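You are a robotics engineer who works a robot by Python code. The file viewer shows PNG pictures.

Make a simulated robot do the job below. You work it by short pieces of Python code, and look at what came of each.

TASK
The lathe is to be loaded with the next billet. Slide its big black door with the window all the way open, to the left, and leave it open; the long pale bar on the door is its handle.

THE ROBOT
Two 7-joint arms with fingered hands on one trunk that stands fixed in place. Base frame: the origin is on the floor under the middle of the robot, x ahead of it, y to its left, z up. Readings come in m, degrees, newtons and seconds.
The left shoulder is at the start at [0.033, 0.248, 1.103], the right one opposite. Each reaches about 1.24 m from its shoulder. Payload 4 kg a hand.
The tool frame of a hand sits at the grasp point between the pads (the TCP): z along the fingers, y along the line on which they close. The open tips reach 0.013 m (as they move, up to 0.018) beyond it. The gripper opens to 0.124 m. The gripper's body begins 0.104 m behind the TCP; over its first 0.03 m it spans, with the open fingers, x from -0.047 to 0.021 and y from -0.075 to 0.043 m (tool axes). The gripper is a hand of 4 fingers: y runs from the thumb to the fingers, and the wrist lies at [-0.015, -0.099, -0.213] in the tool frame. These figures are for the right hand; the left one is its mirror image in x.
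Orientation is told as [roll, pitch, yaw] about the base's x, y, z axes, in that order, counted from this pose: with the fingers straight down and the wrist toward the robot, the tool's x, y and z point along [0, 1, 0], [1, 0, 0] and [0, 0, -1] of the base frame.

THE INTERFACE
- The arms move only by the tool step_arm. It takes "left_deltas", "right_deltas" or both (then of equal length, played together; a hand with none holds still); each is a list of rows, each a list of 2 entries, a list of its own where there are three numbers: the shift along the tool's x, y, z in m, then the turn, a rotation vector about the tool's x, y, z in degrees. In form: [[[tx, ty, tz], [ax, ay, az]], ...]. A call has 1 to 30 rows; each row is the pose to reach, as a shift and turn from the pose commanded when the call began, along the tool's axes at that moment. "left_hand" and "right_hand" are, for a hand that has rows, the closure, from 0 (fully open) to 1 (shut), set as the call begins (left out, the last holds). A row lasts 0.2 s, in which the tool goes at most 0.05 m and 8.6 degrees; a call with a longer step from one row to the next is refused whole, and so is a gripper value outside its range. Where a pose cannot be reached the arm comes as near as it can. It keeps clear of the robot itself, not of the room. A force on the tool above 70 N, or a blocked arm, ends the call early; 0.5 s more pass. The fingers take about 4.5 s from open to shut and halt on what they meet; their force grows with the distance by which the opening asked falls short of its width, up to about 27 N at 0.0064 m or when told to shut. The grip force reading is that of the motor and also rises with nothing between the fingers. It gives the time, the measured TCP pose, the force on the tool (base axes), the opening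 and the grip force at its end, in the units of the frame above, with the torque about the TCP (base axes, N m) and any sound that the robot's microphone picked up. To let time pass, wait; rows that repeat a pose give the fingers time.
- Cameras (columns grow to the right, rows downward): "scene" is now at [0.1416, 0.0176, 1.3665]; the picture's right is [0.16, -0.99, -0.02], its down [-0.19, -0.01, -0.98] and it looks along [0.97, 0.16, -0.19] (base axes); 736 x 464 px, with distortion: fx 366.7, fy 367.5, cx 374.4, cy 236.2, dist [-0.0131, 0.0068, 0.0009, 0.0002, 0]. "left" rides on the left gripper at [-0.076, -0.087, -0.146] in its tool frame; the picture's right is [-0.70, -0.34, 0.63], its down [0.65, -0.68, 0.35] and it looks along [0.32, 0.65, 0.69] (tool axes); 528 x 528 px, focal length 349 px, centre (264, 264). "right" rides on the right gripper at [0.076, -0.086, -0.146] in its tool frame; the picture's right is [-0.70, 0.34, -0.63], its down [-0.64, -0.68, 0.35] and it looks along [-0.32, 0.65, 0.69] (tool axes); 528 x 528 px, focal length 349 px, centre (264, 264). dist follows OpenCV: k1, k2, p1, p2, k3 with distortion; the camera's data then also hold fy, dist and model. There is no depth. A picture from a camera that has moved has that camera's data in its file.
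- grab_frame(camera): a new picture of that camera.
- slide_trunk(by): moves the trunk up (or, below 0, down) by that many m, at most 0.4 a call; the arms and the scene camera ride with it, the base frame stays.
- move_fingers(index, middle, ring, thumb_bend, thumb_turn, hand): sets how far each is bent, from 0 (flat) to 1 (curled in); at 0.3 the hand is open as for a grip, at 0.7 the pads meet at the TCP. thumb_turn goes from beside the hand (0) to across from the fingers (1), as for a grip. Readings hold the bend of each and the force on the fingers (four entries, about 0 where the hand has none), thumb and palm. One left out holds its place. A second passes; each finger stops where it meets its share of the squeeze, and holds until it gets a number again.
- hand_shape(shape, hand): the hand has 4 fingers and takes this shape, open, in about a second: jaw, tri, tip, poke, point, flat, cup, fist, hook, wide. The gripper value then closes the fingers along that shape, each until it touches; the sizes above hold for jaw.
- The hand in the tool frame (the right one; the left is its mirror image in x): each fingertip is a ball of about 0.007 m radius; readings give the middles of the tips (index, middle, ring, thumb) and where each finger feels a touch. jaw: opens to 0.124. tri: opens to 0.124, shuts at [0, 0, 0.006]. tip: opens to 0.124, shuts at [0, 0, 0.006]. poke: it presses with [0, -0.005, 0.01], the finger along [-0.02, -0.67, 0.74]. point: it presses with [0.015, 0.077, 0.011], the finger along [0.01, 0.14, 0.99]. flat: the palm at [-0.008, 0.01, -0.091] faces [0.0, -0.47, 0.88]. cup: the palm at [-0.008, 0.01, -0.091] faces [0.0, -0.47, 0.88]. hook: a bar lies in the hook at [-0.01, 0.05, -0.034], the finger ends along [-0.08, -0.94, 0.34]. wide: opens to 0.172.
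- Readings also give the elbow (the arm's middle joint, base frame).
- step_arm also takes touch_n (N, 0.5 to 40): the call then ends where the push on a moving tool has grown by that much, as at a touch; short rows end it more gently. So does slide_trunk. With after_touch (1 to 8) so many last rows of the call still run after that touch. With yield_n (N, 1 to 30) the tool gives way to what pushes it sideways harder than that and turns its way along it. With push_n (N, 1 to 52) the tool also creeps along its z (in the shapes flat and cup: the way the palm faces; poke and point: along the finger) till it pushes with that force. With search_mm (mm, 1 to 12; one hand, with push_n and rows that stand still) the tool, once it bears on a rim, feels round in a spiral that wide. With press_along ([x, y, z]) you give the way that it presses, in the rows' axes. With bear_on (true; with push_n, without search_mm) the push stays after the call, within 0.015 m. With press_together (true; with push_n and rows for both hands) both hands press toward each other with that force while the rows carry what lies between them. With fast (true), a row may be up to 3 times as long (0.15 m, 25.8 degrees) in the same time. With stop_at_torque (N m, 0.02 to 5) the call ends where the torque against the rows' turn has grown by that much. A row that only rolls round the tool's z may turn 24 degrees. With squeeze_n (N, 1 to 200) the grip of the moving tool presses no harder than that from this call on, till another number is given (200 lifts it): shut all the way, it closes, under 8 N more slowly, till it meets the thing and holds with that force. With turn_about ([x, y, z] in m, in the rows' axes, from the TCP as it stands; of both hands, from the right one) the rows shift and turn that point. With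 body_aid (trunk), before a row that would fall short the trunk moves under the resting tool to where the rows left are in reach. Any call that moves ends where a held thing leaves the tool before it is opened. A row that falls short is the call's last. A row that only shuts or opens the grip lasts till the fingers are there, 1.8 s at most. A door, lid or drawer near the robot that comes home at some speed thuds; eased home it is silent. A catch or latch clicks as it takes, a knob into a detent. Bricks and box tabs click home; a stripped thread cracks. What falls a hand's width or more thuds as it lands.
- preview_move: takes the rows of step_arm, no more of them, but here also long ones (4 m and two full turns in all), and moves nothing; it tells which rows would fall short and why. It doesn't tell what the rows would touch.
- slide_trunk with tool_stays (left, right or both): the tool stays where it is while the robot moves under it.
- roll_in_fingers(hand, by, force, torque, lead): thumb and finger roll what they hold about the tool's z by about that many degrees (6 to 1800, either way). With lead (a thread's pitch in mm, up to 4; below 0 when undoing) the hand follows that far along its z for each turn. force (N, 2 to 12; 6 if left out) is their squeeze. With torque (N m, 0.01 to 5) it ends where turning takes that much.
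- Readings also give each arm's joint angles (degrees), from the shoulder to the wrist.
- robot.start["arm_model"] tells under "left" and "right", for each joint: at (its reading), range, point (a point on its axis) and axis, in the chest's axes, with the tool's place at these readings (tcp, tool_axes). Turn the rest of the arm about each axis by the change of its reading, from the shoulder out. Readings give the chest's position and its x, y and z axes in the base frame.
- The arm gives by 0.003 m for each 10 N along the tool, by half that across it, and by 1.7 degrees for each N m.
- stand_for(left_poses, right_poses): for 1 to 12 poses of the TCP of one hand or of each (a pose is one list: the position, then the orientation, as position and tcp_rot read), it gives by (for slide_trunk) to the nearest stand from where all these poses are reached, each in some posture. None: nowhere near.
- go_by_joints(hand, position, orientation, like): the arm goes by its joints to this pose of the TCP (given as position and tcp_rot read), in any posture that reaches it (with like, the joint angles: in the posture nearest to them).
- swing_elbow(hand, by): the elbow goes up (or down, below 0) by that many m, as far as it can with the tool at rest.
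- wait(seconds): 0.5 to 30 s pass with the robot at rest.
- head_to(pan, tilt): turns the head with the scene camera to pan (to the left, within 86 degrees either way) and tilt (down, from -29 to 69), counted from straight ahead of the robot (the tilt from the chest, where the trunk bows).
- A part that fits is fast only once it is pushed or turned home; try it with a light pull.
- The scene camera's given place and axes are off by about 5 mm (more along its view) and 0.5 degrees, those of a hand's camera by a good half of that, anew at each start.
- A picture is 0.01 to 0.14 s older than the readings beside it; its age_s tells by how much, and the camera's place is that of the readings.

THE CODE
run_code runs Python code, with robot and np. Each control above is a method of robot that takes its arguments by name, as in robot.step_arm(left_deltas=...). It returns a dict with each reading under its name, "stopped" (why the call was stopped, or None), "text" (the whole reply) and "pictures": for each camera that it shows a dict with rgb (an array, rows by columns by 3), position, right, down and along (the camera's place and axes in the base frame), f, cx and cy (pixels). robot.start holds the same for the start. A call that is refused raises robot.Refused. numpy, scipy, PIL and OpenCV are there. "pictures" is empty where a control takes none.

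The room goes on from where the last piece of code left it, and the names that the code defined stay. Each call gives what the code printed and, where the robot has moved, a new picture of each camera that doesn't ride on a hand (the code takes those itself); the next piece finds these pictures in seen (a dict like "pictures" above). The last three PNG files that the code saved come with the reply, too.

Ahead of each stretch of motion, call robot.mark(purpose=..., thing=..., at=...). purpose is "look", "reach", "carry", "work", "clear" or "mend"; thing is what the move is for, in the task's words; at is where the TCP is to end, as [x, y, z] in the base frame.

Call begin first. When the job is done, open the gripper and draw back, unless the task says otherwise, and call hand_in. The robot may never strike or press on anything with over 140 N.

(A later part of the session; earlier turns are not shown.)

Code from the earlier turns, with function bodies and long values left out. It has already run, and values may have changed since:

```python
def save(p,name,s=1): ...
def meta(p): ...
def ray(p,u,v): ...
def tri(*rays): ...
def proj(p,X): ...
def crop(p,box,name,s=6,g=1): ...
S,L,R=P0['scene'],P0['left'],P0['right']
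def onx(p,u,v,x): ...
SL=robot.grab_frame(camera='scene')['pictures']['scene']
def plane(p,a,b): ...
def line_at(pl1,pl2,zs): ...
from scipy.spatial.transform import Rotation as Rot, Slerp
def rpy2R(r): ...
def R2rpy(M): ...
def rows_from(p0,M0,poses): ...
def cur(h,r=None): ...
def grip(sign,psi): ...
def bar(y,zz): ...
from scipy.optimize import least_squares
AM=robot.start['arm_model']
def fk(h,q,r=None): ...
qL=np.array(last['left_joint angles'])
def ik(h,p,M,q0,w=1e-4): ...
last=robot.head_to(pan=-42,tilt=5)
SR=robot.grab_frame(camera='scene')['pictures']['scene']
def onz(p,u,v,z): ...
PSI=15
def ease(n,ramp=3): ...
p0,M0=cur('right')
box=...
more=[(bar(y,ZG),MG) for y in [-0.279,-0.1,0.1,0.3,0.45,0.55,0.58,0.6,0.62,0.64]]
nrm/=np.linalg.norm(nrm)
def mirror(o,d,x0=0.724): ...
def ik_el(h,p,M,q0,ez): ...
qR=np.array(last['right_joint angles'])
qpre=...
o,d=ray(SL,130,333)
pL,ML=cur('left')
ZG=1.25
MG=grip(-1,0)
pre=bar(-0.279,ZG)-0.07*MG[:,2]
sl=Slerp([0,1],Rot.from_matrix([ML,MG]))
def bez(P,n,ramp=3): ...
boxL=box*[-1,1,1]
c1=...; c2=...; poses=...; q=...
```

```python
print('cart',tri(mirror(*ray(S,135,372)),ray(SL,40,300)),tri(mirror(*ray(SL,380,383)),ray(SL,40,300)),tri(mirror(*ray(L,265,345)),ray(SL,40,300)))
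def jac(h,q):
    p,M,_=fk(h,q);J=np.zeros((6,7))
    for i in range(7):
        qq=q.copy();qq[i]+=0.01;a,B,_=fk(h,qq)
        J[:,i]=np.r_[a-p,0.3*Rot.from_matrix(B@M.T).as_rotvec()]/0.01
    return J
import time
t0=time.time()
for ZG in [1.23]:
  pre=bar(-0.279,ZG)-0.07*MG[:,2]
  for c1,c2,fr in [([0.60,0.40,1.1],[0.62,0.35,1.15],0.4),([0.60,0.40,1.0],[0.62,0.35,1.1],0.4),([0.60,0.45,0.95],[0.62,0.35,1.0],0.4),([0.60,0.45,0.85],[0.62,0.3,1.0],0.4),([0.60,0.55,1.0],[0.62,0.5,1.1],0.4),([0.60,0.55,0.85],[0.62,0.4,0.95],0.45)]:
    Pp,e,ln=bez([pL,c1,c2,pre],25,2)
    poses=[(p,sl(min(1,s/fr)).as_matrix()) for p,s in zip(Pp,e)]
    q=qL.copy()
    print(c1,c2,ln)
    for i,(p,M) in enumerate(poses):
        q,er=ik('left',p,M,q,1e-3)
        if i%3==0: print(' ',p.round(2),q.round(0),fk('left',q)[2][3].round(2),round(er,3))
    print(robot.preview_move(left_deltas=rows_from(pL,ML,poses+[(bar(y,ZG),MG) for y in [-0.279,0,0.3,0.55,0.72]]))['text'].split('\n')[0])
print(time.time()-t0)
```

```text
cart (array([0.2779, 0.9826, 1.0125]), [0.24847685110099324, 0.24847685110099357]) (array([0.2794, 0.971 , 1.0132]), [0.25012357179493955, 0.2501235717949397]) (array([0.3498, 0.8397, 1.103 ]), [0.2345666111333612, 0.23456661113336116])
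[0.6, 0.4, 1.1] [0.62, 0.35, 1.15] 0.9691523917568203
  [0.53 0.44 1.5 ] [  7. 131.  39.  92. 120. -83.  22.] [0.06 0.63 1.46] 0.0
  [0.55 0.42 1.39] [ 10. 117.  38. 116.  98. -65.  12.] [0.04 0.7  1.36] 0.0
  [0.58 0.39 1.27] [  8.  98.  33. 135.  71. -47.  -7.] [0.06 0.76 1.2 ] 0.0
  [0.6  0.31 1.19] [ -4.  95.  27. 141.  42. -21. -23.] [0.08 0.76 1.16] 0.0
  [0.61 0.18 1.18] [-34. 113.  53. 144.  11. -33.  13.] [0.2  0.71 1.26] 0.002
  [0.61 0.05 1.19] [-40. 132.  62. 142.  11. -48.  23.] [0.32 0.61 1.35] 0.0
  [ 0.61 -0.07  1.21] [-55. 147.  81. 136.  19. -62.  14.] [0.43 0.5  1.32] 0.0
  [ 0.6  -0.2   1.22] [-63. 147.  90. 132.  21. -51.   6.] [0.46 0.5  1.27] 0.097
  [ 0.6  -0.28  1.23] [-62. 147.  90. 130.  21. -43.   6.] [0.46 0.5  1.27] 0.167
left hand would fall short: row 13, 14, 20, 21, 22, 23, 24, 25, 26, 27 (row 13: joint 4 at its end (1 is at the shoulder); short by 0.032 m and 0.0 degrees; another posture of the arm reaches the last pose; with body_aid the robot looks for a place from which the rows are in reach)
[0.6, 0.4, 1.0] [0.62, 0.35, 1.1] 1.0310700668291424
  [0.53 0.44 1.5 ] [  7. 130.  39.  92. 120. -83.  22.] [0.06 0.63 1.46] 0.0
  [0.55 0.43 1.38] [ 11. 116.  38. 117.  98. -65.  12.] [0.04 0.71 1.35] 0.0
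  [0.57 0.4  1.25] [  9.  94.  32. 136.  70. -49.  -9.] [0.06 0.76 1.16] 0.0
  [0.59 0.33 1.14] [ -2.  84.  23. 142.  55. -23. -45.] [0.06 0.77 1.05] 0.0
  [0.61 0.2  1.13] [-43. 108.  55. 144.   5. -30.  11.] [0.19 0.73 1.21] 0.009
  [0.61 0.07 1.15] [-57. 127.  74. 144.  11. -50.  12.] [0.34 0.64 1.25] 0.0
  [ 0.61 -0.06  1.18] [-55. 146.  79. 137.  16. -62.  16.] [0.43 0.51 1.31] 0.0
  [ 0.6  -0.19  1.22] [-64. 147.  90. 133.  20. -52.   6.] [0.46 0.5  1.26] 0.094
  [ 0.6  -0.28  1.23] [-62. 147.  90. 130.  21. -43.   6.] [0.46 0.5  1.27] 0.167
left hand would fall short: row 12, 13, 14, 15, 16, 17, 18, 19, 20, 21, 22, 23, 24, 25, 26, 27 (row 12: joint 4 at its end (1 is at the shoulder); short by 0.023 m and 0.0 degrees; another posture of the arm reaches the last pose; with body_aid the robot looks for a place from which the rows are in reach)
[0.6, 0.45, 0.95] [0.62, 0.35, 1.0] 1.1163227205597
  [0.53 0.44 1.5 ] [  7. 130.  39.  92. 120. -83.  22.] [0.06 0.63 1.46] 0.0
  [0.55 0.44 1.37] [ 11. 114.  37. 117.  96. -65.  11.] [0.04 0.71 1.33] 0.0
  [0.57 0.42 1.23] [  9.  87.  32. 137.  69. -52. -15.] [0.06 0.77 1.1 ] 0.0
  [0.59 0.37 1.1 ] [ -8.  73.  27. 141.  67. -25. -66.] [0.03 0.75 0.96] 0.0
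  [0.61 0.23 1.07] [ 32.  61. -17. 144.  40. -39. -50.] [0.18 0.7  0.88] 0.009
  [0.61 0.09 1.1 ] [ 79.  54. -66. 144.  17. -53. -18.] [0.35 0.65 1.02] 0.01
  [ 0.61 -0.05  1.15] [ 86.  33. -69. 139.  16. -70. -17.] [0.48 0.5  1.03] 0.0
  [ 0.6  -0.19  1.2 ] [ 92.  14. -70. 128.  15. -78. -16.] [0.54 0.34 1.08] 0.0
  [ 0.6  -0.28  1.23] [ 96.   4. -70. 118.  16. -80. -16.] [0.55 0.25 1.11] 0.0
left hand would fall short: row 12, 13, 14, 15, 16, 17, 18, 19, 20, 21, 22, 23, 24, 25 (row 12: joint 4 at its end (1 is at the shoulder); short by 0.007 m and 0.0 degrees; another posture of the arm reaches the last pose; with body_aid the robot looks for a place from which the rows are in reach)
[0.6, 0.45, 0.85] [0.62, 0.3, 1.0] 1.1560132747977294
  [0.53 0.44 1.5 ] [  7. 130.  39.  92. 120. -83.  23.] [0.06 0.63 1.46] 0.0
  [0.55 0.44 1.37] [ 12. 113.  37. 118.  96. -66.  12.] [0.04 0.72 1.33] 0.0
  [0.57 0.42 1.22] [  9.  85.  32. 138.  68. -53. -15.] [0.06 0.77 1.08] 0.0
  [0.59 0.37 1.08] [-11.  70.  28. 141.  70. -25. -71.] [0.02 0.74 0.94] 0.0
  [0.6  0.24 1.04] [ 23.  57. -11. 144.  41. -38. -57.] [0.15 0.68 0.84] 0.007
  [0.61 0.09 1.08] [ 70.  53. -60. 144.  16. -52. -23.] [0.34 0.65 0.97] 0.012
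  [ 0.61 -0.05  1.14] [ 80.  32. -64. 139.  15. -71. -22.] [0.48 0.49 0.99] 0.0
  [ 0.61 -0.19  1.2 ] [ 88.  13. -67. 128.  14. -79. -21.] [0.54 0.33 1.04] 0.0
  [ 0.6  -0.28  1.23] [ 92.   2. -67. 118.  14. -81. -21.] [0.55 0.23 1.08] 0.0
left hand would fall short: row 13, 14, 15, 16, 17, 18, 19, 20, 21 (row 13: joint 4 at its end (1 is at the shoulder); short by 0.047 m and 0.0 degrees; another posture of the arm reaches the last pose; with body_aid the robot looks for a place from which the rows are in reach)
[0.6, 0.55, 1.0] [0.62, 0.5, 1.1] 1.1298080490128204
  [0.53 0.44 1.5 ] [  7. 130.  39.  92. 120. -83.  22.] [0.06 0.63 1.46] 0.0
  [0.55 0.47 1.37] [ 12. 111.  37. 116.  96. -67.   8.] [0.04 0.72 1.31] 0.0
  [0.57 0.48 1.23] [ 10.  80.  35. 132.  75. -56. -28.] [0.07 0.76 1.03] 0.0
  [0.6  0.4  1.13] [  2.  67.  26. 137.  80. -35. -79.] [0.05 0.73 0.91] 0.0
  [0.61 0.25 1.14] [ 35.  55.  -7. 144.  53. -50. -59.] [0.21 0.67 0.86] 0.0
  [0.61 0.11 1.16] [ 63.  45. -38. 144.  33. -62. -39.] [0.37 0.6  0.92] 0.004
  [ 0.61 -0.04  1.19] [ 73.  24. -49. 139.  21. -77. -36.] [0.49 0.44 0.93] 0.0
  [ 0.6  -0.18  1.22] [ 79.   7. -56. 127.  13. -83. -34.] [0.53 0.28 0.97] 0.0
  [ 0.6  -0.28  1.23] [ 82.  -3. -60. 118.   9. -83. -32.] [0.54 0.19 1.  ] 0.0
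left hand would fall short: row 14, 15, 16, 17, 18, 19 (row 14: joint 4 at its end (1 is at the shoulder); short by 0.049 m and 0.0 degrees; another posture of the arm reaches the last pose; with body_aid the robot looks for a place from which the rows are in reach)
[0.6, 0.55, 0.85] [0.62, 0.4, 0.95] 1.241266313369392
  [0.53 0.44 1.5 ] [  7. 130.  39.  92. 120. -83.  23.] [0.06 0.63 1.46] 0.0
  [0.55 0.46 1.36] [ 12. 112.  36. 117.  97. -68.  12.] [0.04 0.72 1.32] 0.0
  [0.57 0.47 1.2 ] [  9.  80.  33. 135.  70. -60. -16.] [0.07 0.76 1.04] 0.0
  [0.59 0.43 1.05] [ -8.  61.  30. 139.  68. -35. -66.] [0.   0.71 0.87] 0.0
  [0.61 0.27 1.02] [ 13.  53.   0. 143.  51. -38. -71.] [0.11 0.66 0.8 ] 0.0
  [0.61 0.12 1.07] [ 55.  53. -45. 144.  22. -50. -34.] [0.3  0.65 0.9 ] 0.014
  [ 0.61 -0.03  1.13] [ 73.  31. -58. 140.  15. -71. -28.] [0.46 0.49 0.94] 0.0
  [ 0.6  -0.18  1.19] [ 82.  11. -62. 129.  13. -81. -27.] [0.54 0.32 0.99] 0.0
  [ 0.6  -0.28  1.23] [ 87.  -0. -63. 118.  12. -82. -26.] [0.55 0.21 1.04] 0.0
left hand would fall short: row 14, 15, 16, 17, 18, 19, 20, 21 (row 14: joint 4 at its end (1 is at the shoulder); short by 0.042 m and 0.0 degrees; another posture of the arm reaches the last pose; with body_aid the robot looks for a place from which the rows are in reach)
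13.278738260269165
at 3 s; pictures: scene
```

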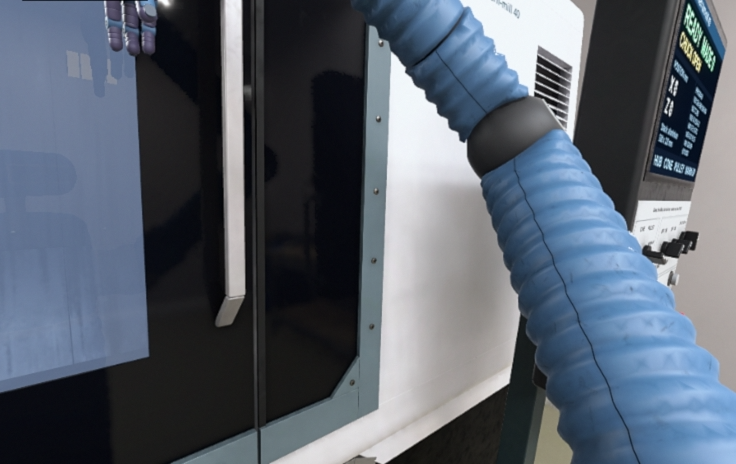

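```python
def rod(a,t):
    K=np.array([[0,-a[2],a[1]],[a[2],0,-a[0]],[-a[1],a[0],0]])
    return np.eye(3)+np.sin(t)[:,None,None]*K+(1-np.cos(t))[:,None,None]*(K@K)
def fkN(h,Q):
    m=AM[h];C=np.array(last['chest axes']).T;c=np.array(last['chest position'])
    n=len(Q);Rm=np.tile(np.eye(3),(n,1,1));t=np.zeros((n,3));pts=[]
    for i in range(7):
        a=np.array(m['axis'][i]);a/=np.linalg.norm(a);p=np.array(m['point'][i])
        pts.append(Rm@p+t)
        Ri=rod(a,np.radians(Q[:,i]-m['at'][i]))
        t=np.einsum('nij,nj->ni',Rm,p-Ri@p)+t;Rm=Rm@Ri
    return (Rm@np.array(m['tcp'])+t)@C.T+c,C@Rm@np.array(m['tool_axes']).T,np.stack(pts,1)@C.T+c
ss=np.linspace(0,1,21)[:,None]
def info(q):
    P,Ms,pts=fkN('left',qL+(q-qL)*ss)
    W=np.einsum('nij,kj->nki',Ms,boxL)+P[:,None]
    clr=(0.722+0.062*(W[...,2]-1.066)-W[...,0]).min(1)
    u=P[-1]-P[0];u/=np.linalg.norm(u)
    dev=np.linalg.norm(np.cross(P-P[0],u),axis=1)
    sink=min(P[0,2],P[-1,2])-P[:,2]
    return P,Ms,pts,clr,dev,sink
ZG=1.30
pre=bar(-0.279,ZG)-0.07*MG[:,2]
lo,hi=np.array(AM['left']['range']).T
hi2=hi-8;hi2[3]=130;lo2=lo+8;hi2[1]=60
for wo in [0.1,0.3,1.0]:
  for q0 in [[100,20,-70,125,20,-75,-15],[60,40,-30,125,40,-60,-40],[140,20,-100,125,30,-60,20]]:
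    def f(q):
        P,Ms,pts,clr,dev,sink=info(q)
        return np.r_[P[-1]-pre,wo*Rot.from_matrix(Ms[-1]@MG.T).as_rotvec(),30*np.maximum(0,0.06-clr),30*np.maximum(0,dev-0.17),30*np.maximum(0,sink-0.03)]
    s=least_squares(f,np.array(q0,float),bounds=(lo2,hi2))
    P,Ms,pts,clr,dev,sink=info(s.x)
    print(wo,s.x.round(0),P[-1].round(3),Rot.from_matrix(Ms[-1]@MG.T).as_rotvec(degrees=True).round(0),pts[-1,3].round(2),clr.min().round(3),dev.max().round(3),sink.max().round(3))
```

```text
0.1 [ 162.   25. -115.  126.  156.   14.  -98.] [ 0.48  -0.213  1.354] [  3.   2. -37.] [0.25 0.43 1.54] 0.06 0.17 0.0
0.1 [ 162.   25. -115.  126.  156.   14.  -98.] [ 0.48  -0.213  1.354] [  3.   2. -37.] [0.25 0.43 1.54] 0.06 0.17 0.0
0.1 [ 162.   25. -115.  126.  156.   14.  -98.] [ 0.48  -0.213  1.354] [  3.   2. -37.] [0.25 0.43 1.54] 0.06 0.17 0.0
0.3 [162.  29. -95. 123.  96. -32. -16.] [ 0.402 -0.17   1.41 ] [  9.  18. -21.] [0.23 0.46 1.53] 0.06 0.17 0.03
0.3 [162.  29. -95. 123.  96. -32. -16.] [ 0.402 -0.17   1.41 ] [  9.  18. -21.] [0.23 0.46 1.53] 0.06 0.17 0.03
0.3 [162.  29. -95. 123.  96. -32. -16.] [ 0.402 -0.17   1.41 ] [  9.  18. -21.] [0.23 0.46 1.53] 0.06 0.17 0.03
1.0 [162.  22. -86. 127.  72. -44.  13.] [ 0.34  -0.213  1.415] [  3.  12. -16.] [0.23 0.41 1.56] 0.06 0.173 0.031
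1.0 [ 35.  60.  16. 130.  94. -54. -84.] [0.601 0.387 1.26 ] [-2. -1. -7.] [0.18 0.7  0.9 ] 0.088 0.171 0.014
1.0 [162.  22. -86. 127.  72. -44.  13.] [ 0.34  -0.213  1.415] [  3.  12. -16.] [0.23 0.41 1.56] 0.06 0.173 0.031
at 3 s; pictures: none, as the robot has not moved
```

```python
qm=np.array([35,60,16,130,94,-54,-84.])
P,Ms,pts,clr,dev,sink=info(qm)
for i in range(0,21,2): print(P[i].round(3),Rot.from_matrix(Ms[i]@MG.T).as_rotvec(degrees=True).round(0),pts[i,3].round(2),pts[i,5].round(2))
tail=[(bar(y,ZG),MG) for y in [-0.279,0,0.3,0.55,0.72]]
poses=[(P[i],Ms[i]) for i in range(2,21,2)]+[(P[-1]+(pre-P[-1])*s+[0,0,0.05*np.sin(np.pi*s)],MG) for s in np.linspace(0.08,1,13)]
q=robot.preview_move(left_deltas=rows_from(pL,ML,poses+tail));print(q)
from scipy.interpolate import CubicSpline
for via in [[0.6,0.45,1.2],[0.6,0.55,1.2],[0.6,0.45,1.1],[0.6,0.55,1.1],[0.6,0.5,1.0],[0.6,0.4,1.0]]:
    via=np.array(via)
    poses=[(pL+(via-pL)*s,sl(s).as_matrix()) for s in np.linspace(0.1,1,10)]
    v2=np.array([0.62,0.2,1.3])
    poses+=[(via+(v2-via)*s,MG) for s in np.linspace(1/7,1,7)]+[(v2+(pre-v2)*s,MG) for s in np.linspace(1/8,1,8)]
    print(via,robot.preview_move(left_deltas=rows_from(pL,ML,poses+tail))['text'].split('\n')[0])
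```

```text
[0.525 0.434 1.52 ] [-67.  67.  71.] [0.06 0.62 1.47] [0.43 0.45 1.73]
[0.521 0.488 1.482] [-60.  66.  63.] [0.04 0.66 1.42] [0.41 0.51 1.69]
[0.522 0.529 1.44 ] [-52.  64.  55.] [0.03 0.7  1.37] [0.4  0.55 1.64]
[0.528 0.556 1.396] [-45.  60.  47.] [0.03 0.73 1.31] [0.4  0.59 1.59]
[0.539 0.57  1.353] [-38.  56.  39.] [0.04 0.75 1.24] [0.39 0.61 1.53]
[0.553 0.569 1.315] [-31.  50.  30.] [0.05 0.76 1.18] [0.39 0.62 1.48]
[0.569 0.555 1.283] [-24.  43.  22.] [0.06 0.77 1.12] [0.4  0.62 1.43]
[0.585 0.527 1.261] [-18.  34.  13.] [0.09 0.76 1.06] [0.4  0.6  1.38]
[0.597 0.489 1.25 ] [-12.  24.   6.] [0.11 0.75 1.  ] [0.4  0.58 1.34]
[0.603 0.442 1.251] [-6. 12. -1.] [0.15 0.73 0.95] [0.4  0.55 1.31]
[0.6   0.389 1.263] [-2. -1. -7.] [0.18 0.7  0.9 ] [0.4  0.51 1.28]
{'stopped': None, 'text': 'every row is in reach\nleft fingertips at the last pose, as now bent (base frame): [[0.68, 0.649, 1.294], [0.681, 0.649, 1.311], [0.677, 0.648, 1.328], [0.677, 0.787, 1.303]]', 'every row is in reach': '', 'left fingertips at the last pose, as now bent (base frame)': [[0.68, 0.649, 1.294], [0.681, 0.649, 1.311], [0.677, 0.648, 1.328], [0.677, 0.787, 1.303]], 'pictures': {}}
[0.6  0.45 1.2 ] every row is in reach
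[0.6  0.55 1.2 ] every row is in reach
[0.6  0.45 1.1 ] every row is in reach
[0.6  0.55 1.1 ] every row is in reach
[0.6 0.5 1. ] every row is in reach
[0.6 0.4 1. ] every row is in reach
at 3 s; pictures: scene
```

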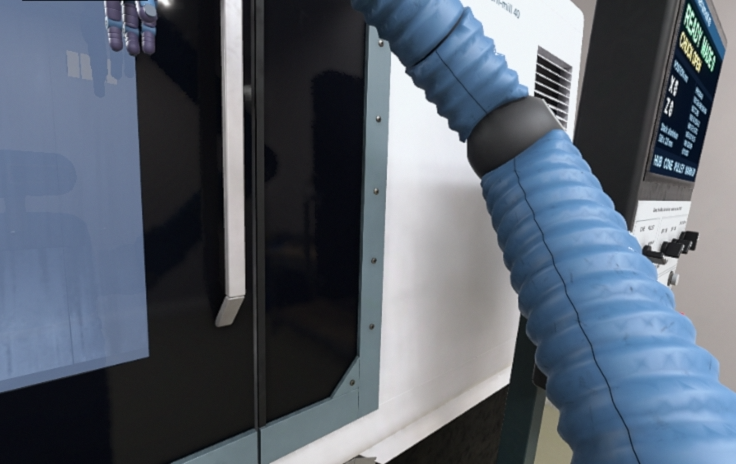

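```python
def sweep(vias,rot_end,n=30):
    V=np.array(vias);d=np.r_[0,np.cumsum(np.linalg.norm(np.diff(V,axis=0),axis=1))]
    cs=CubicSpline(d,V,bc_type='natural');u=np.linspace(0,d[-1],1000);C=cs(u)
    s=np.r_[0,np.cumsum(np.linalg.norm(np.diff(C,axis=0),axis=1))]
    x=np.clip(s/rot_end,0,1);fr=1-(1-x)**1.5
    cost=np.maximum(np.diff(s)/0.05,np.diff(fr)*118.1/8.6);T=np.r_[0,np.cumsum(cost)]
    e=np.clip(ease(n,1),0,1)*T[-1]
    return [(np.array([np.interp(t,T,C[:,j]) for j in range(3)]),sl(min(1,np.interp(t,T,fr))).as_matrix()) for t in e]
def steps(p0,M0,poses):
    a=[(p0,M0)]+poses
    return max(np.linalg.norm(a[i+1][0]-a[i][0]) for i in range(len(poses))),max(np.degrees(Rot.from_matrix(a[i][1].T@a[i+1][1]).magnitude()) for i in range(len(poses)))
for dy,dz in [(0,0),(-0.03,0),(0,0.03),(-0.03,0.03),(0.03,0),(0.03,0.03),(0.03,-0.02)]:
    poses=sweep([pL,[0.555,0.49+dy,1.35+dz/2],[0.605,0.43+dy,1.22+dz],[0.625,0.18,1.27],[0.61,-0.1,1.30],pre],0.45)
    sub=poses[:24]+[poses[-1]]
    print(dy,dz,steps(pL,ML,poses),robot.preview_move(left_deltas=rows_from(pL,ML,sub+tail))['text'].split('\n')[0])
pR,MR=cur('right')
posesR=[(pR+np.array([-0.09,0,0.04])*s,MR) for s in np.r_[ease(10),np.ones(20)]]
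poses=sweep([pL,[0.555,0.49,1.35],[0.605,0.43,1.22],[0.625,0.18,1.27],[0.61,-0.1,1.30],pre],0.45)
print(robot.preview_move(left_deltas=rows_from(pL,ML,poses),right_deltas=rows_from(pR,MR,posesR))['text'])
q=qL.copy()
for p,M in poses+[(bar(y,ZG),MG) for y in np.arange(-0.279,0.73,0.05)]:
    W=boxL@M.T+p;q,er=ik('left',p,M,q,1e-3)
    print(p.round(3),(0.722+0.062*(W[:,2]-1.066)-W[:,0]).min().round(3),q.round(0),fk('left',q)[2][3].round(2))
qq,_=ik('right',*posesR[-1],qR,1e-3);print(qq,fk('right',qq)[2][3])
```

```text
0 0 (np.float64(0.04574602761863026), np.float64(7.86364637845884)) every row is in reach
-0.03 0 (np.float64(0.044412396282621946), np.float64(7.634399974076313)) every row is in reach
0 0.03 (np.float64(0.044625239421525034), np.float64(7.67098115272214)) every row is in reach
-0.03 0.03 (np.float64(0.043244328432264244), np.float64(7.433606037519986)) left hand would fall short: row 25, 26, 27 (row 25: joint 2 at its end (1 is at the shoulder); short by 0.205 m and 0.0 degrees; another posture of the arm reaches the last pose; with body_aid the robot looks for a place from which the rows are in reach)
0.03 0 (np.float64(0.04726194817282206), np.float64(8.124228608813857)) every row is in reach
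0.03 0.03 (np.float64(0.04619280258145277), np.float64(7.9404415999463644)) every row is in reach
0.03 -0.02 (np.float64(0.04804547726661609), np.float64(8.258921988849751)) every row is in reach
every row is in reach
left fingertips at the last pose, as now bent (base frame): [[0.61, -0.35, 1.297], [0.611, -0.35, 1.314], [0.607, -0.351, 1.331], [0.607, -0.212, 1.305]]
right fingertips at the last pose, as now bent (base frame): [[0.594, -0.138, 1.528], [0.594, -0.155, 1.528], [0.595, -0.172, 1.533], [0.456, -0.146, 1.532]]
[0.531 0.442 1.506] 0.127 [  7. 131.  39.  91. 120. -84.  22.] [0.06 0.63 1.46]
[0.532 0.451 1.488] 0.121 [  8. 127.  39.  95. 116. -80.  18.] [0.05 0.65 1.44]
[0.534 0.46  1.469] 0.117 [ 10. 124.  39. 100. 112. -77.  14.] [0.04 0.67 1.41]
[0.536 0.469 1.45 ] 0.114 [ 11. 120.  39. 105. 107. -73.  10.] [0.04 0.69 1.38]
[0.539 0.476 1.429] 0.111 [ 12. 115.  39. 109. 102. -70.   6.] [0.03 0.71 1.35]
[0.542 0.483 1.408] 0.11 [ 13. 111.  38. 113.  98. -67.   1.] [0.04 0.73 1.31]
[0.547 0.488 1.385] 0.108 [ 14. 106.  38. 117.  93. -65.  -4.] [0.04 0.74 1.27]
[0.552 0.49  1.361] 0.107 [ 15. 100.  37. 121.  89. -62. -10.] [0.04 0.76 1.22]
[0.559 0.489 1.336] 0.105 [ 15.  95.  37. 124.  86. -59. -17.] [0.05 0.76 1.17]
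[0.567 0.485 1.31 ] 0.104 [ 14.  90.  36. 127.  83. -56. -24.] [0.06 0.77 1.12]
[0.576 0.477 1.284] 0.102 [ 13.  85.  35. 129.  81. -53. -33.] [0.07 0.77 1.08]
[0.587 0.465 1.258] 0.099 [ 11.  81.  34. 131.  80. -48. -41.] [0.07 0.76 1.04]
[0.598 0.445 1.232] 0.096 [  9.  78.  31. 133.  79. -43. -50.] [0.07 0.76 1.02]
[0.61  0.414 1.213] 0.093 [  8.  79.  26. 134.  78. -35. -56.] [0.07 0.76 1.02]
[0.62  0.37  1.208] 0.093 [  7.  87.  21. 135.  73. -24. -55.] [0.07 0.77 1.09]
[0.624 0.326 1.217] 0.095 [ -4.  96.  28. 136.  57. -16. -38.] [0.08 0.76 1.17]
[0.626 0.282 1.231] 0.094 [-16. 102.  41. 137.  41. -19. -18.] [0.11 0.75 1.22]
[0.627 0.24  1.248] 0.095 [-22. 108.  49. 138.  34. -23.  -7.] [0.14 0.73 1.25]
[0.626 0.197 1.264] 0.097 [-26. 113.  55. 138.  31. -27.   0.] [0.17 0.71 1.29]
[0.624 0.153 1.278] 0.099 [-28. 119.  59. 138.  29. -31.   6.] [0.21 0.69 1.32]
[0.622 0.109 1.288] 0.102 [-30. 125.  63. 137.  28. -36.  10.] [0.24 0.66 1.35]
[0.619 0.064 1.295] 0.105 [-31. 131.  66. 136.  28. -40.  14.] [0.27 0.62 1.38]
[0.616 0.018 1.298] 0.108 [-32. 137.  68. 135.  28. -44.  17.] [0.29 0.58 1.41]
[ 0.613 -0.028  1.3  ] 0.111 [-33. 143.  70. 133.  28. -47.  20.] [0.32 0.53 1.43]
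[ 0.611 -0.073  1.3  ] 0.113 [-42. 147.  79. 131.  31. -54.  14.] [0.37 0.5  1.4 ]
[ 0.609 -0.119  1.3  ] 0.115 [-52. 147.  90. 130.  32. -55.   5.] [0.42 0.5  1.34]
[ 0.608 -0.165  1.301] 0.116 [-53. 147.  90. 129.  31. -51.   5.] [0.42 0.5  1.34]
[ 0.607 -0.21   1.302] 0.117 [-53. 147.  90. 128.  30. -46.   5.] [0.43 0.5  1.33]
[ 0.607 -0.256  1.304] 0.118 [-54. 147.  90. 128.  29. -42.   5.] [0.43 0.5  1.33]
[ 0.607 -0.279  1.304] 0.118 [-54. 147.  90. 127.  29. -41.   5.] [0.43 0.5  1.33]
[ 0.677 -0.279  1.3  ] 0.048 [-59. 147.  90. 122.  26. -37.   2.] [0.45 0.5  1.3 ]
[ 0.677 -0.229  1.3  ] 0.048 [-58. 147.  90. 122.  28. -40.   1.] [0.44 0.5  1.3 ]
[ 0.677 -0.179  1.3  ] 0.048 [-57. 147.  90. 123.  29. -44.   1.] [0.44 0.5  1.3 ]
[ 0.677 -0.129  1.3  ] 0.048 [-57. 147.  90. 123.  30. -49.   1.] [0.44 0.5  1.31]
[ 0.677 -0.079  1.3  ] 0.048 [-56. 147.  89. 124.  31. -53.   1.] [0.44 0.5  1.32]
[ 0.677 -0.029  1.3  ] 0.048 [-55. 141.  89. 126.  32. -50.  -1.] [0.41 0.55 1.3 ]
[0.677 0.021 1.3  ] 0.048 [-55. 135.  88. 128.  34. -46.  -4.] [0.38 0.59 1.29]
[0.677 0.071 1.3  ] 0.048 [-54. 128.  87. 130.  36. -42.  -7.] [0.34 0.63 1.28]
[0.677 0.121 1.3  ] 0.048 [-53. 122.  86. 130.  40. -38. -12.] [0.3  0.67 1.26]
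[0.677 0.171 1.3  ] 0.048 [-51. 117.  84. 130.  45. -33. -18.] [0.26 0.7  1.24]
[0.677 0.221 1.3  ] 0.048 [-48. 111.  81. 130.  52. -28. -26.] [0.22 0.72 1.23]
[0.677 0.271 1.3  ] 0.048 [-46. 106.  79. 128.  62. -25. -38.] [0.18 0.74 1.21]
[0.677 0.321 1.3  ] 0.048 [-45. 101.  77. 126.  76. -23. -54.] [0.15 0.75 1.18]
[0.677 0.371 1.3  ] 0.048 [-45.  97.  78. 124.  91. -23. -70.] [0.12 0.76 1.16]
[0.677 0.421 1.3  ] 0.048 [-46.  94.  79. 121. 105. -24. -86.] [0.09 0.76 1.14]
[0.677 0.471 1.3  ] 0.048 [-46.  91.  80. 117. 117. -27. -99.] [0.07 0.77 1.13]
[0.677 0.521 1.3  ] 0.048 [ -46.   89.   80.  113.  126.  -31. -110.] [0.06 0.77 1.12]
[0.677 0.571 1.3  ] 0.048 [ -45.   88.   79.  108.  132.  -35. -118.] [0.05 0.77 1.11]
[0.677 0.621 1.3  ] 0.048 [ -45.   87.   79.  103.  138.  -39. -125.] [0.04 0.77 1.1 ]
[0.677 0.671 1.3  ] 0.048 [ -44.   87.   79.   98.  142.  -44. -131.] [0.04 0.77 1.1 ]
[0.677 0.721 1.3  ] 0.048 [ -44.   87.   78.   91.  145.  -49. -136.] [0.04 0.77 1.1 ]
[ 143.3076   34.779   -73.3887   90.1705   98.8637 -112.1458   58.2613] [ 0.3298 -0.5165  1.4371]
at 3 s; pictures: scene
```

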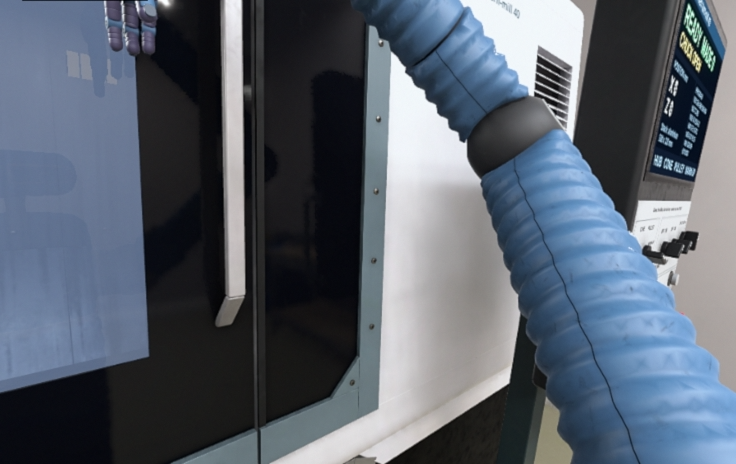

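```python
poses=sweep([pL,[0.555,0.52,1.34],[0.605,0.46,1.20],[0.625,0.18,1.27],[0.61,-0.1,1.30],pre],0.45)
posesR=[(pR+np.array([-0.08,0,0.02])*s,MR) for s in np.r_[ease(10),np.ones(20)]]
rl,rr=rows_from(pL,ML,poses),rows_from(pR,MR,posesR)
t=robot.preview_move(left_deltas=rl,right_deltas=rr)['text'];assert t.startswith('every'),t
robot.mark(purpose='reach',thing='the door handle (long pale bar)',at=bar(-0.279,ZG).tolist())
last=robot.step_arm(left_deltas=rl,right_deltas=rr,left_hand=0.4)
print(last['text'])
L1=robot.grab_frame(camera='left')['pictures']['left'];R1=robot.grab_frame(camera='right')['pictures']['right'];S1=robot.grab_frame(camera='scene')['pictures']['scene']
save(L1,'a.png',2);save(R1,'b.png',2);crop(S1,(100,100,360,340),'c.png',4)
```

```text
time_s: 11.2
left_position: [0.6044, -0.2798, 1.3043]
left_tcp_rot: [86.1, 0.0, -89.9]
left_contact_force: [-0.5, -0.3, -0.7]
left_moment: [0.02, -0.02, -0.03]
left_gripper_width: 0.0753
left_finger_force: 0.0
left_shape: jaw
left_bend: [0.46, 0.46, 0.46, 0.46, 0.99]
left_finger forces: [0.0, 0.1, 0.0, 0.0, 0.0, 0.0]
left_fingertips: [[-0.0088, 0.0434, 0.0047], [0.0091, 0.044, 0.0047], [0.0245, 0.0452, 0.0004], [0.0007, -0.0463, 0.0056]]
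left_joint angles: [93.1, -1.5, -58.6, 114.8, 17.9, -83.9, -28.3]
left_elbow: [0.5516, 0.2043, 1.0917]
right_position: [0.5356, -0.1456, 1.513]
right_tcp_rot: [0.0, 0.0, 0.0]
right_contact_force: [-0.7, 0.8, -0.4]
right_moment: [-0.06, -0.02, 0.0]
right_gripper_width: 0.1238
right_finger_force: 0.1
right_shape: jaw
right_bend: [0.3, 0.3, 0.3, 0.3, 0.98]
right_finger forces: [0.0, 0.1, 0.0, 0.0, 0.1, 0.0]
right_fingertips: [[0.0084, 0.0688, 0.0057], [-0.0086, 0.0681, 0.0052], [-0.0262, 0.0699, 0.0005], [-0.0005, -0.0687, 0.0015]]
right_joint angles: [147.5, 36.4, -80.4, 92.0, 102.3, -107.3, 58.4]
right_elbow: [0.3044, -0.528, 1.4492]
left joints allow a turn about the tool's z of: [150.0, -90.0]
right joints allow a turn about the tool's z of: [50.0, -130.0]
the left forearm leant on something, up to 21 N
trunk travel left (down, up): [-0.264, 0.214]
chest position: [-0.0014, -0.0032, 1.1063]
chest axes: [[0.9934, 0.0002, -0.1148], [0.0001, 1.0, 0.0025], [0.1148, -0.0025, 0.9934]]
head pan, tilt: [-42.0, 5.0]
at 11 s; pictures: scene, a.png, b.png, c.png
```

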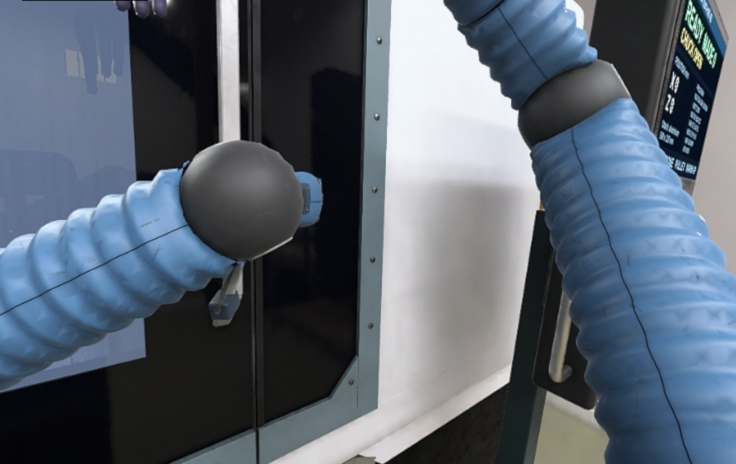

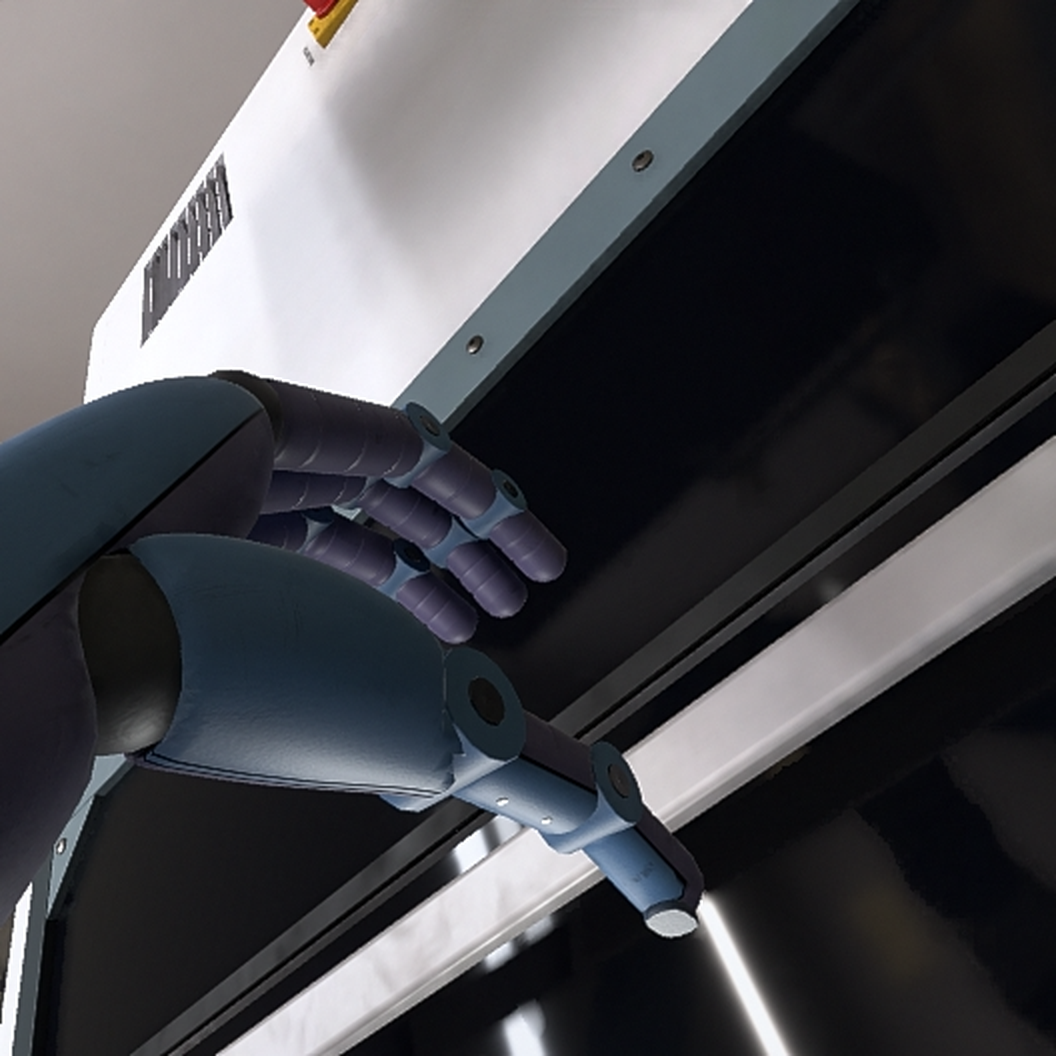

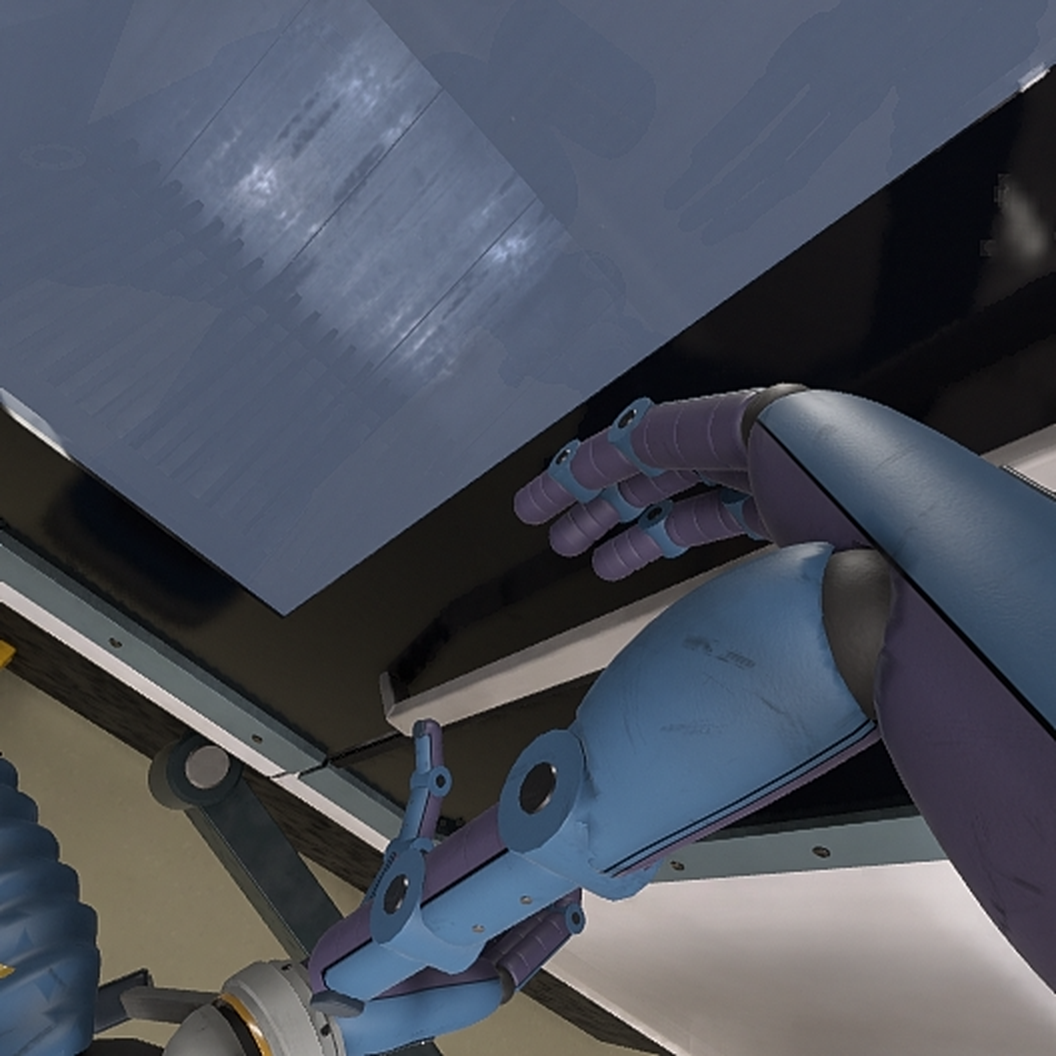

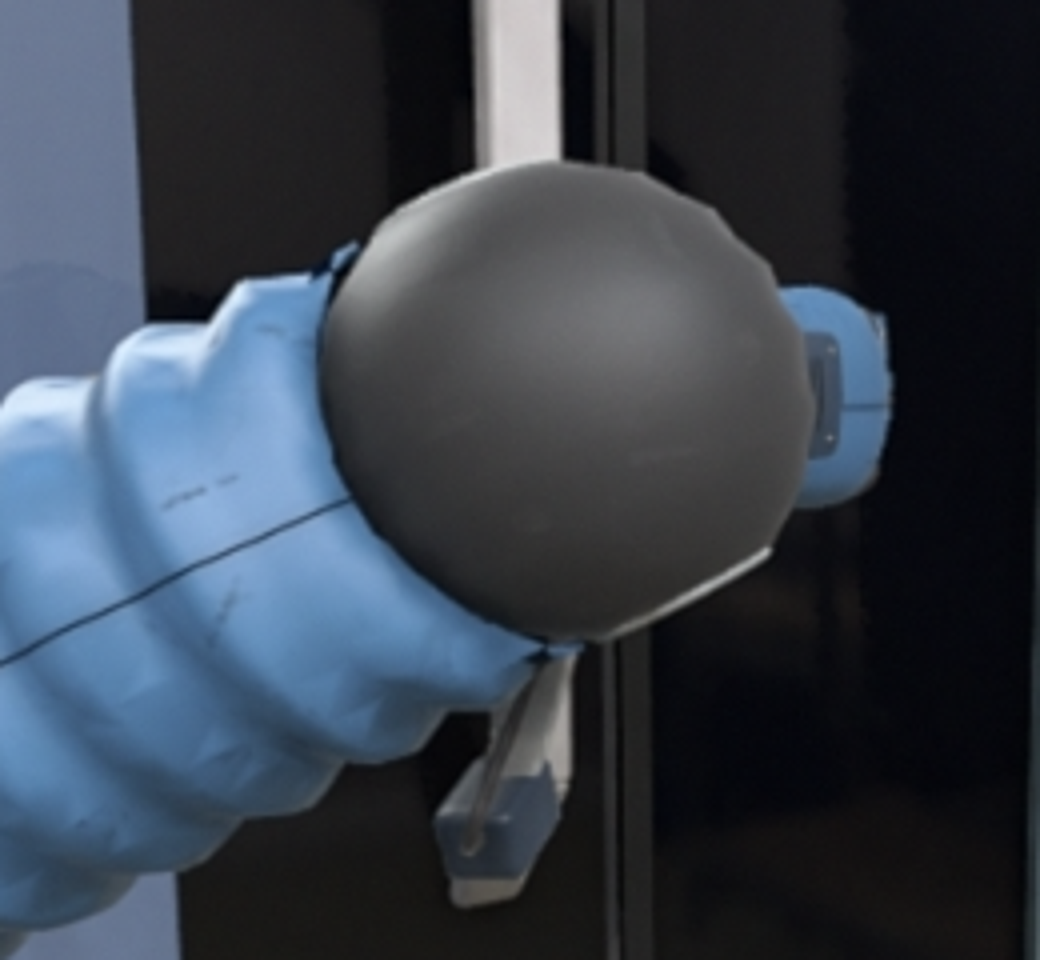

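```python
r_pre=last
robot.mark(purpose='look',thing='the room for the left elbow, by the billet table',at=list(last['left_position']))
last=robot.head_to(pan=78,tilt=18)
SL2=robot.grab_frame(camera='scene')['pictures']['scene']
print(meta(SL2))
crop(SL2,(0,0,736,464),'a.png',2,0.8)
print(last['text'])
```

```text
{'position': array([0.0672, 0.091 , 1.3529]), 'right': array([ 0.9719, -0.2065, -0.1129]), 'down': array([-0.1728, -0.3003, -0.9381]), 'along': array([ 0.1598,  0.9312, -0.3275]), 'f': 366.7, 'cx': 374.4, 'cy': 236.2, 'fy': 367.5, 'dist': array([-0.0131,  0.0068,  0.0009,  0.0002,  0.    ]), 'model': 'radial', 'age_s': 0.042}
time_s: 13.6
left_position: [0.6045, -0.2801, 1.3041]
left_tcp_rot: [86.1, 0.0, -89.9]
left_contact_force: [-0.1, 0.1, 0.7]
left_moment: [-0.02, -0.04, -0.02]
left_gripper_width: 0.0753
left_finger_force: 0.1
left_shape: jaw
left_bend: [0.46, 0.46, 0.46, 0.46, 0.99]
left_finger forces: [0.1, 0.0, 0.0, 0.0, 0.0, 0.0]
left_fingertips: [[-0.0088, 0.0434, 0.0047], [0.0091, 0.044, 0.0047], [0.0245, 0.0452, 0.0004], [0.0007, -0.0463, 0.0056]]
left_joint angles: [93.1, -1.6, -58.6, 114.8, 17.9, -83.9, -28.3]
left_elbow: [0.5516, 0.2043, 1.0917]
right_position: [0.5356, -0.1461, 1.513]
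right_tcp_rot: [0.0, 0.0, 0.0]
right_contact_force: [-0.7, 1.3, -0.4]
right_moment: [0.01, 0.02, -0.01]
right_gripper_width: 0.1238
right_finger_force: 0.0
right_shape: jaw
right_bend: [0.3, 0.3, 0.3, 0.3, 0.98]
right_finger forces: [0.0, 0.0, 0.1, 0.0, 0.1, 0.0]
right_fingertips: [[0.0084, 0.0688, 0.0057], [-0.0086, 0.0681, 0.0052], [-0.0262, 0.0699, 0.0005], [-0.0005, -0.0687, 0.0015]]
right_joint angles: [147.5, 36.4, -80.4, 92.0, 102.4, -107.3, 58.4]
right_elbow: [0.3041, -0.5256, 1.4518]
trunk travel left (down, up): [-0.264, 0.214]
chest position: [-0.0014, -0.0033, 1.1062]
chest axes: [[0.9934, 0.0003, -0.1149], [0.0, 1.0, 0.0027], [0.1149, -0.0026, 0.9934]]
head pan, tilt: [78.1, 18.0]
at 14 s; pictures: scene, a.png
```

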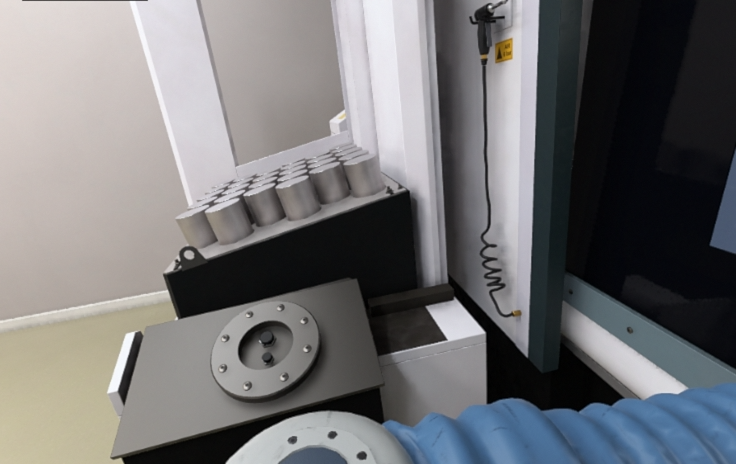

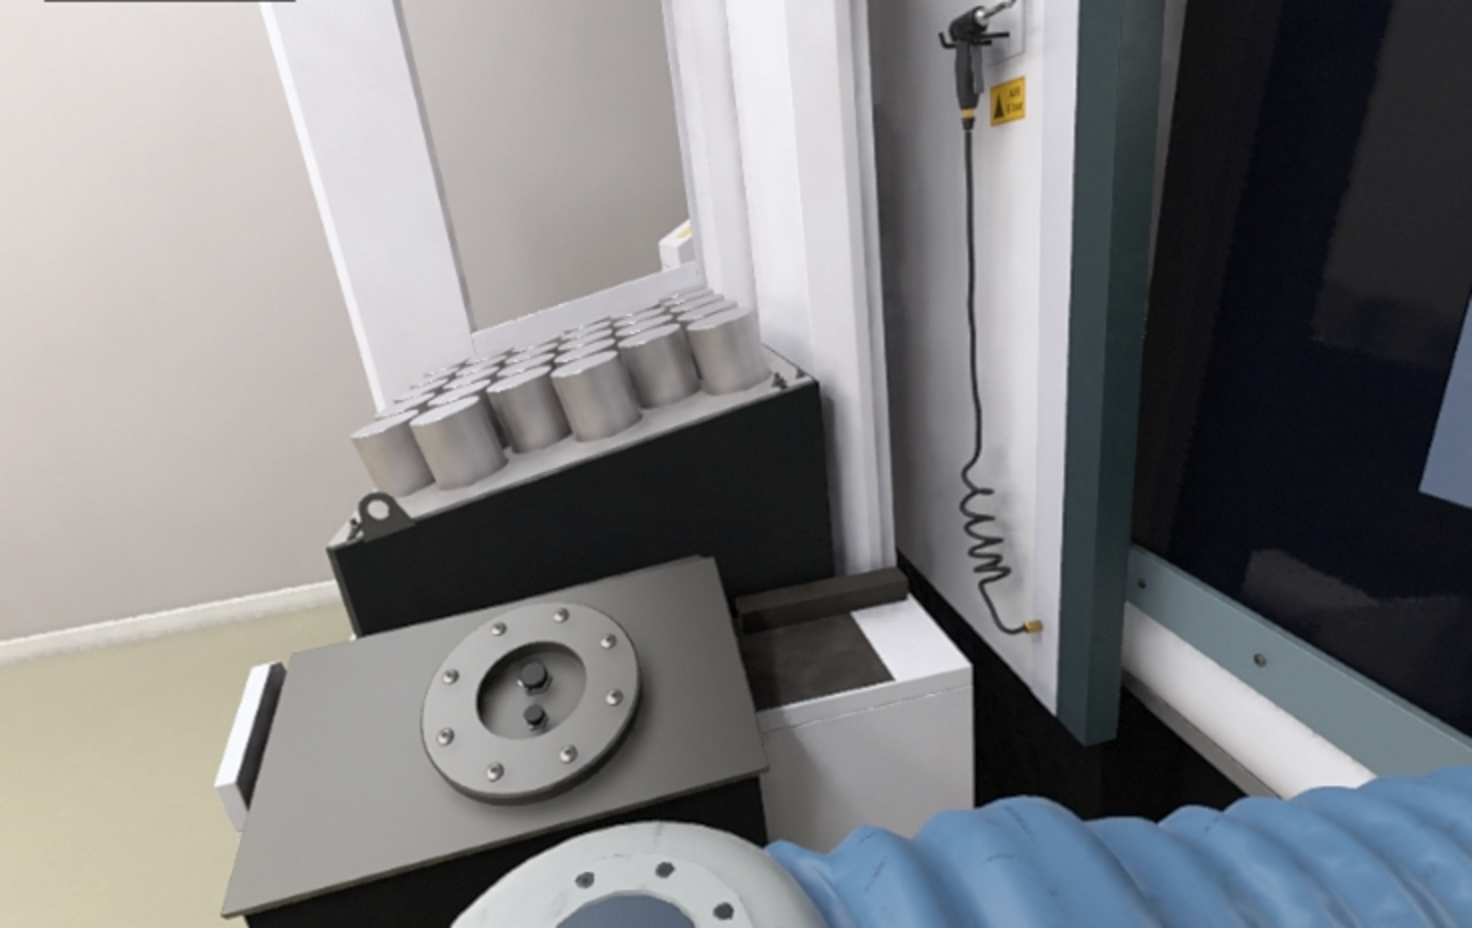

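```python
print('white box corner',tri(ray(L,457.5,506),ray(SL2,485,332)))
print('table corner',tri(ray(SL,130,333),ray(SL2,409,190.5)))
print('beam end',tri(ray(SL,198,451),ray(SL2,454,298)))
print('screw1',tri(ray(SL,318.5,408.5),ray(SL2,570.5,291.5)),tri(ray(L,304.5,433.5),ray(SL2,570.5,291.5)))
for z in [0.7,0.8,0.85,0.9,0.95]:
    print(z,[onz(SL2,*uv,z)[:2].round(2) for uv in [(111,456),(383,384),(357,279),(146,327),(265,347),(319,335),(255,399)]], proj(SL,onz(SL2,357,279,z)).round(0),proj(L,onz(SL2,383,384,z)).round(0))
crop(SL,(0,380,260,464),'a.png',5,0.5)
# handle edges
zs=[1.2,1.3,1.4]
eL_right=plane(L1,(527,218.5),(110,527));eL_left=plane(L1,(527,297),(170,527))
eS_right=plane(S,(705.7,0),(672,316));eS_left=plane(S,(676.5,0),(644.9,310.5))
eSR_right=plane(SR,(241.7,0),(245.2,294));eSR_left=plane(SR,(219.3,0),(224.7,294))
print('front-right',line_at(eL_right,eS_right,zs),line_at(eL_right,eSR_right,zs))
print('back-left',line_at(eL_left,eS_left,zs),line_at(eL_left,eSR_left,zs))
eR_left=plane(R,(178.9,397.9),(260,375.2));eR_right=plane(R,(188,416.7),(240,406.5))
print('R front-right',line_at(eL_right,eR_right,zs),line_at(eSR_right,eR_right,zs))
print('R back-left',line_at(eL_left,eR_left,zs),line_at(eSR_left,eR_left,zs))
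```

```text
white box corner (array([0.3936, 0.6085, 0.9242]), [0.05375317868919491, 0.05375317868919485])
table corner (array([0.3244, 0.9837, 1.1437]), [0.0009314737993765816, 0.0009314737993767078])
beam end (array([0.4286, 0.976 , 0.8151]), [0.001639958242735659, 0.001639958242735231])
screw1 (array([0.6664, 0.8003, 0.8688]), [0.00023392421499748205, 0.000233924214997232]) (array([0.6887, 0.8325, 0.8493]), [0.003943389682121496, 0.00394338968212162])
0.7 [array([-0.45,  0.82]), array([0.17, 0.83]), array([0.21, 1.46]), array([-0.59,  1.41]), array([-0.14,  1.11]), array([0.03, 1.11]), array([-0.15,  0.89])] [[ 56. 464.]] [[467. 714.]]
0.8 [array([-0.37,  0.71]), array([0.16, 0.72]), array([0.19, 1.25]), array([-0.49,  1.21]), array([-0.11,  0.96]), array([0.03, 0.96]), array([-0.12,  0.77])] [[ 51. 467.]] [[526. 749.]]
0.85 [array([-0.33,  0.65]), array([0.15, 0.66]), array([0.18, 1.15]), array([-0.44,  1.1 ]), array([-0.09,  0.88]), array([0.04, 0.88]), array([-0.1 ,  0.71])] [[ 49. 469.]] [[566. 773.]]
0.9 [array([-0.29,  0.59]), array([0.14, 0.61]), array([0.17, 1.04]), array([-0.39,  1.  ]), array([-0.08,  0.8 ]), array([0.04, 0.8 ]), array([-0.08,  0.65])] [[ 45. 471.]] [[619. 803.]]
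0.95 [array([-0.25,  0.54]), array([0.13, 0.55]), array([0.15, 0.94]), array([-0.34,  0.9 ]), array([-0.06,  0.72]), array([0.04, 0.72]), array([-0.07,  0.58])] [[ 41. 473.]] [[688. 844.]]
front-right [[ 0.5772 -0.2472  1.2   ]
 [ 0.58   -0.2455  1.3   ]
 [ 0.5829 -0.2438  1.4   ]] [[ 1.0237 -0.44    1.2   ]
 [ 1.0167 -0.434   1.3   ]
 [ 1.0098 -0.428   1.4   ]]
back-left [[ 0.6107 -0.2371  1.2   ]
 [ 0.6185 -0.2387  1.3   ]
 [ 0.6263 -0.2404  1.4   ]] [[ 0.5604 -0.223   1.2   ]
 [ 0.5892 -0.2305  1.3   ]
 [ 0.618  -0.2381  1.4   ]]
R front-right [[ 0.6663 -0.2857  1.2   ]
 [ 0.6723 -0.2853  1.3   ]
 [ 0.6783 -0.285   1.4   ]] [[ 0.6739 -0.2959  1.2   ]
 [ 0.6797 -0.2952  1.3   ]
 [ 0.6854 -0.2944  1.4   ]]
R back-left [[ 0.6755 -0.2552  1.2   ]
 [ 0.6838 -0.257   1.3   ]
 [ 0.6922 -0.2588  1.4   ]] [[ 0.6874 -0.268   1.2   ]
 [ 0.6937 -0.2676  1.3   ]
 [ 0.6999 -0.2671  1.4   ]]
at 14 s; pictures: a.png
```

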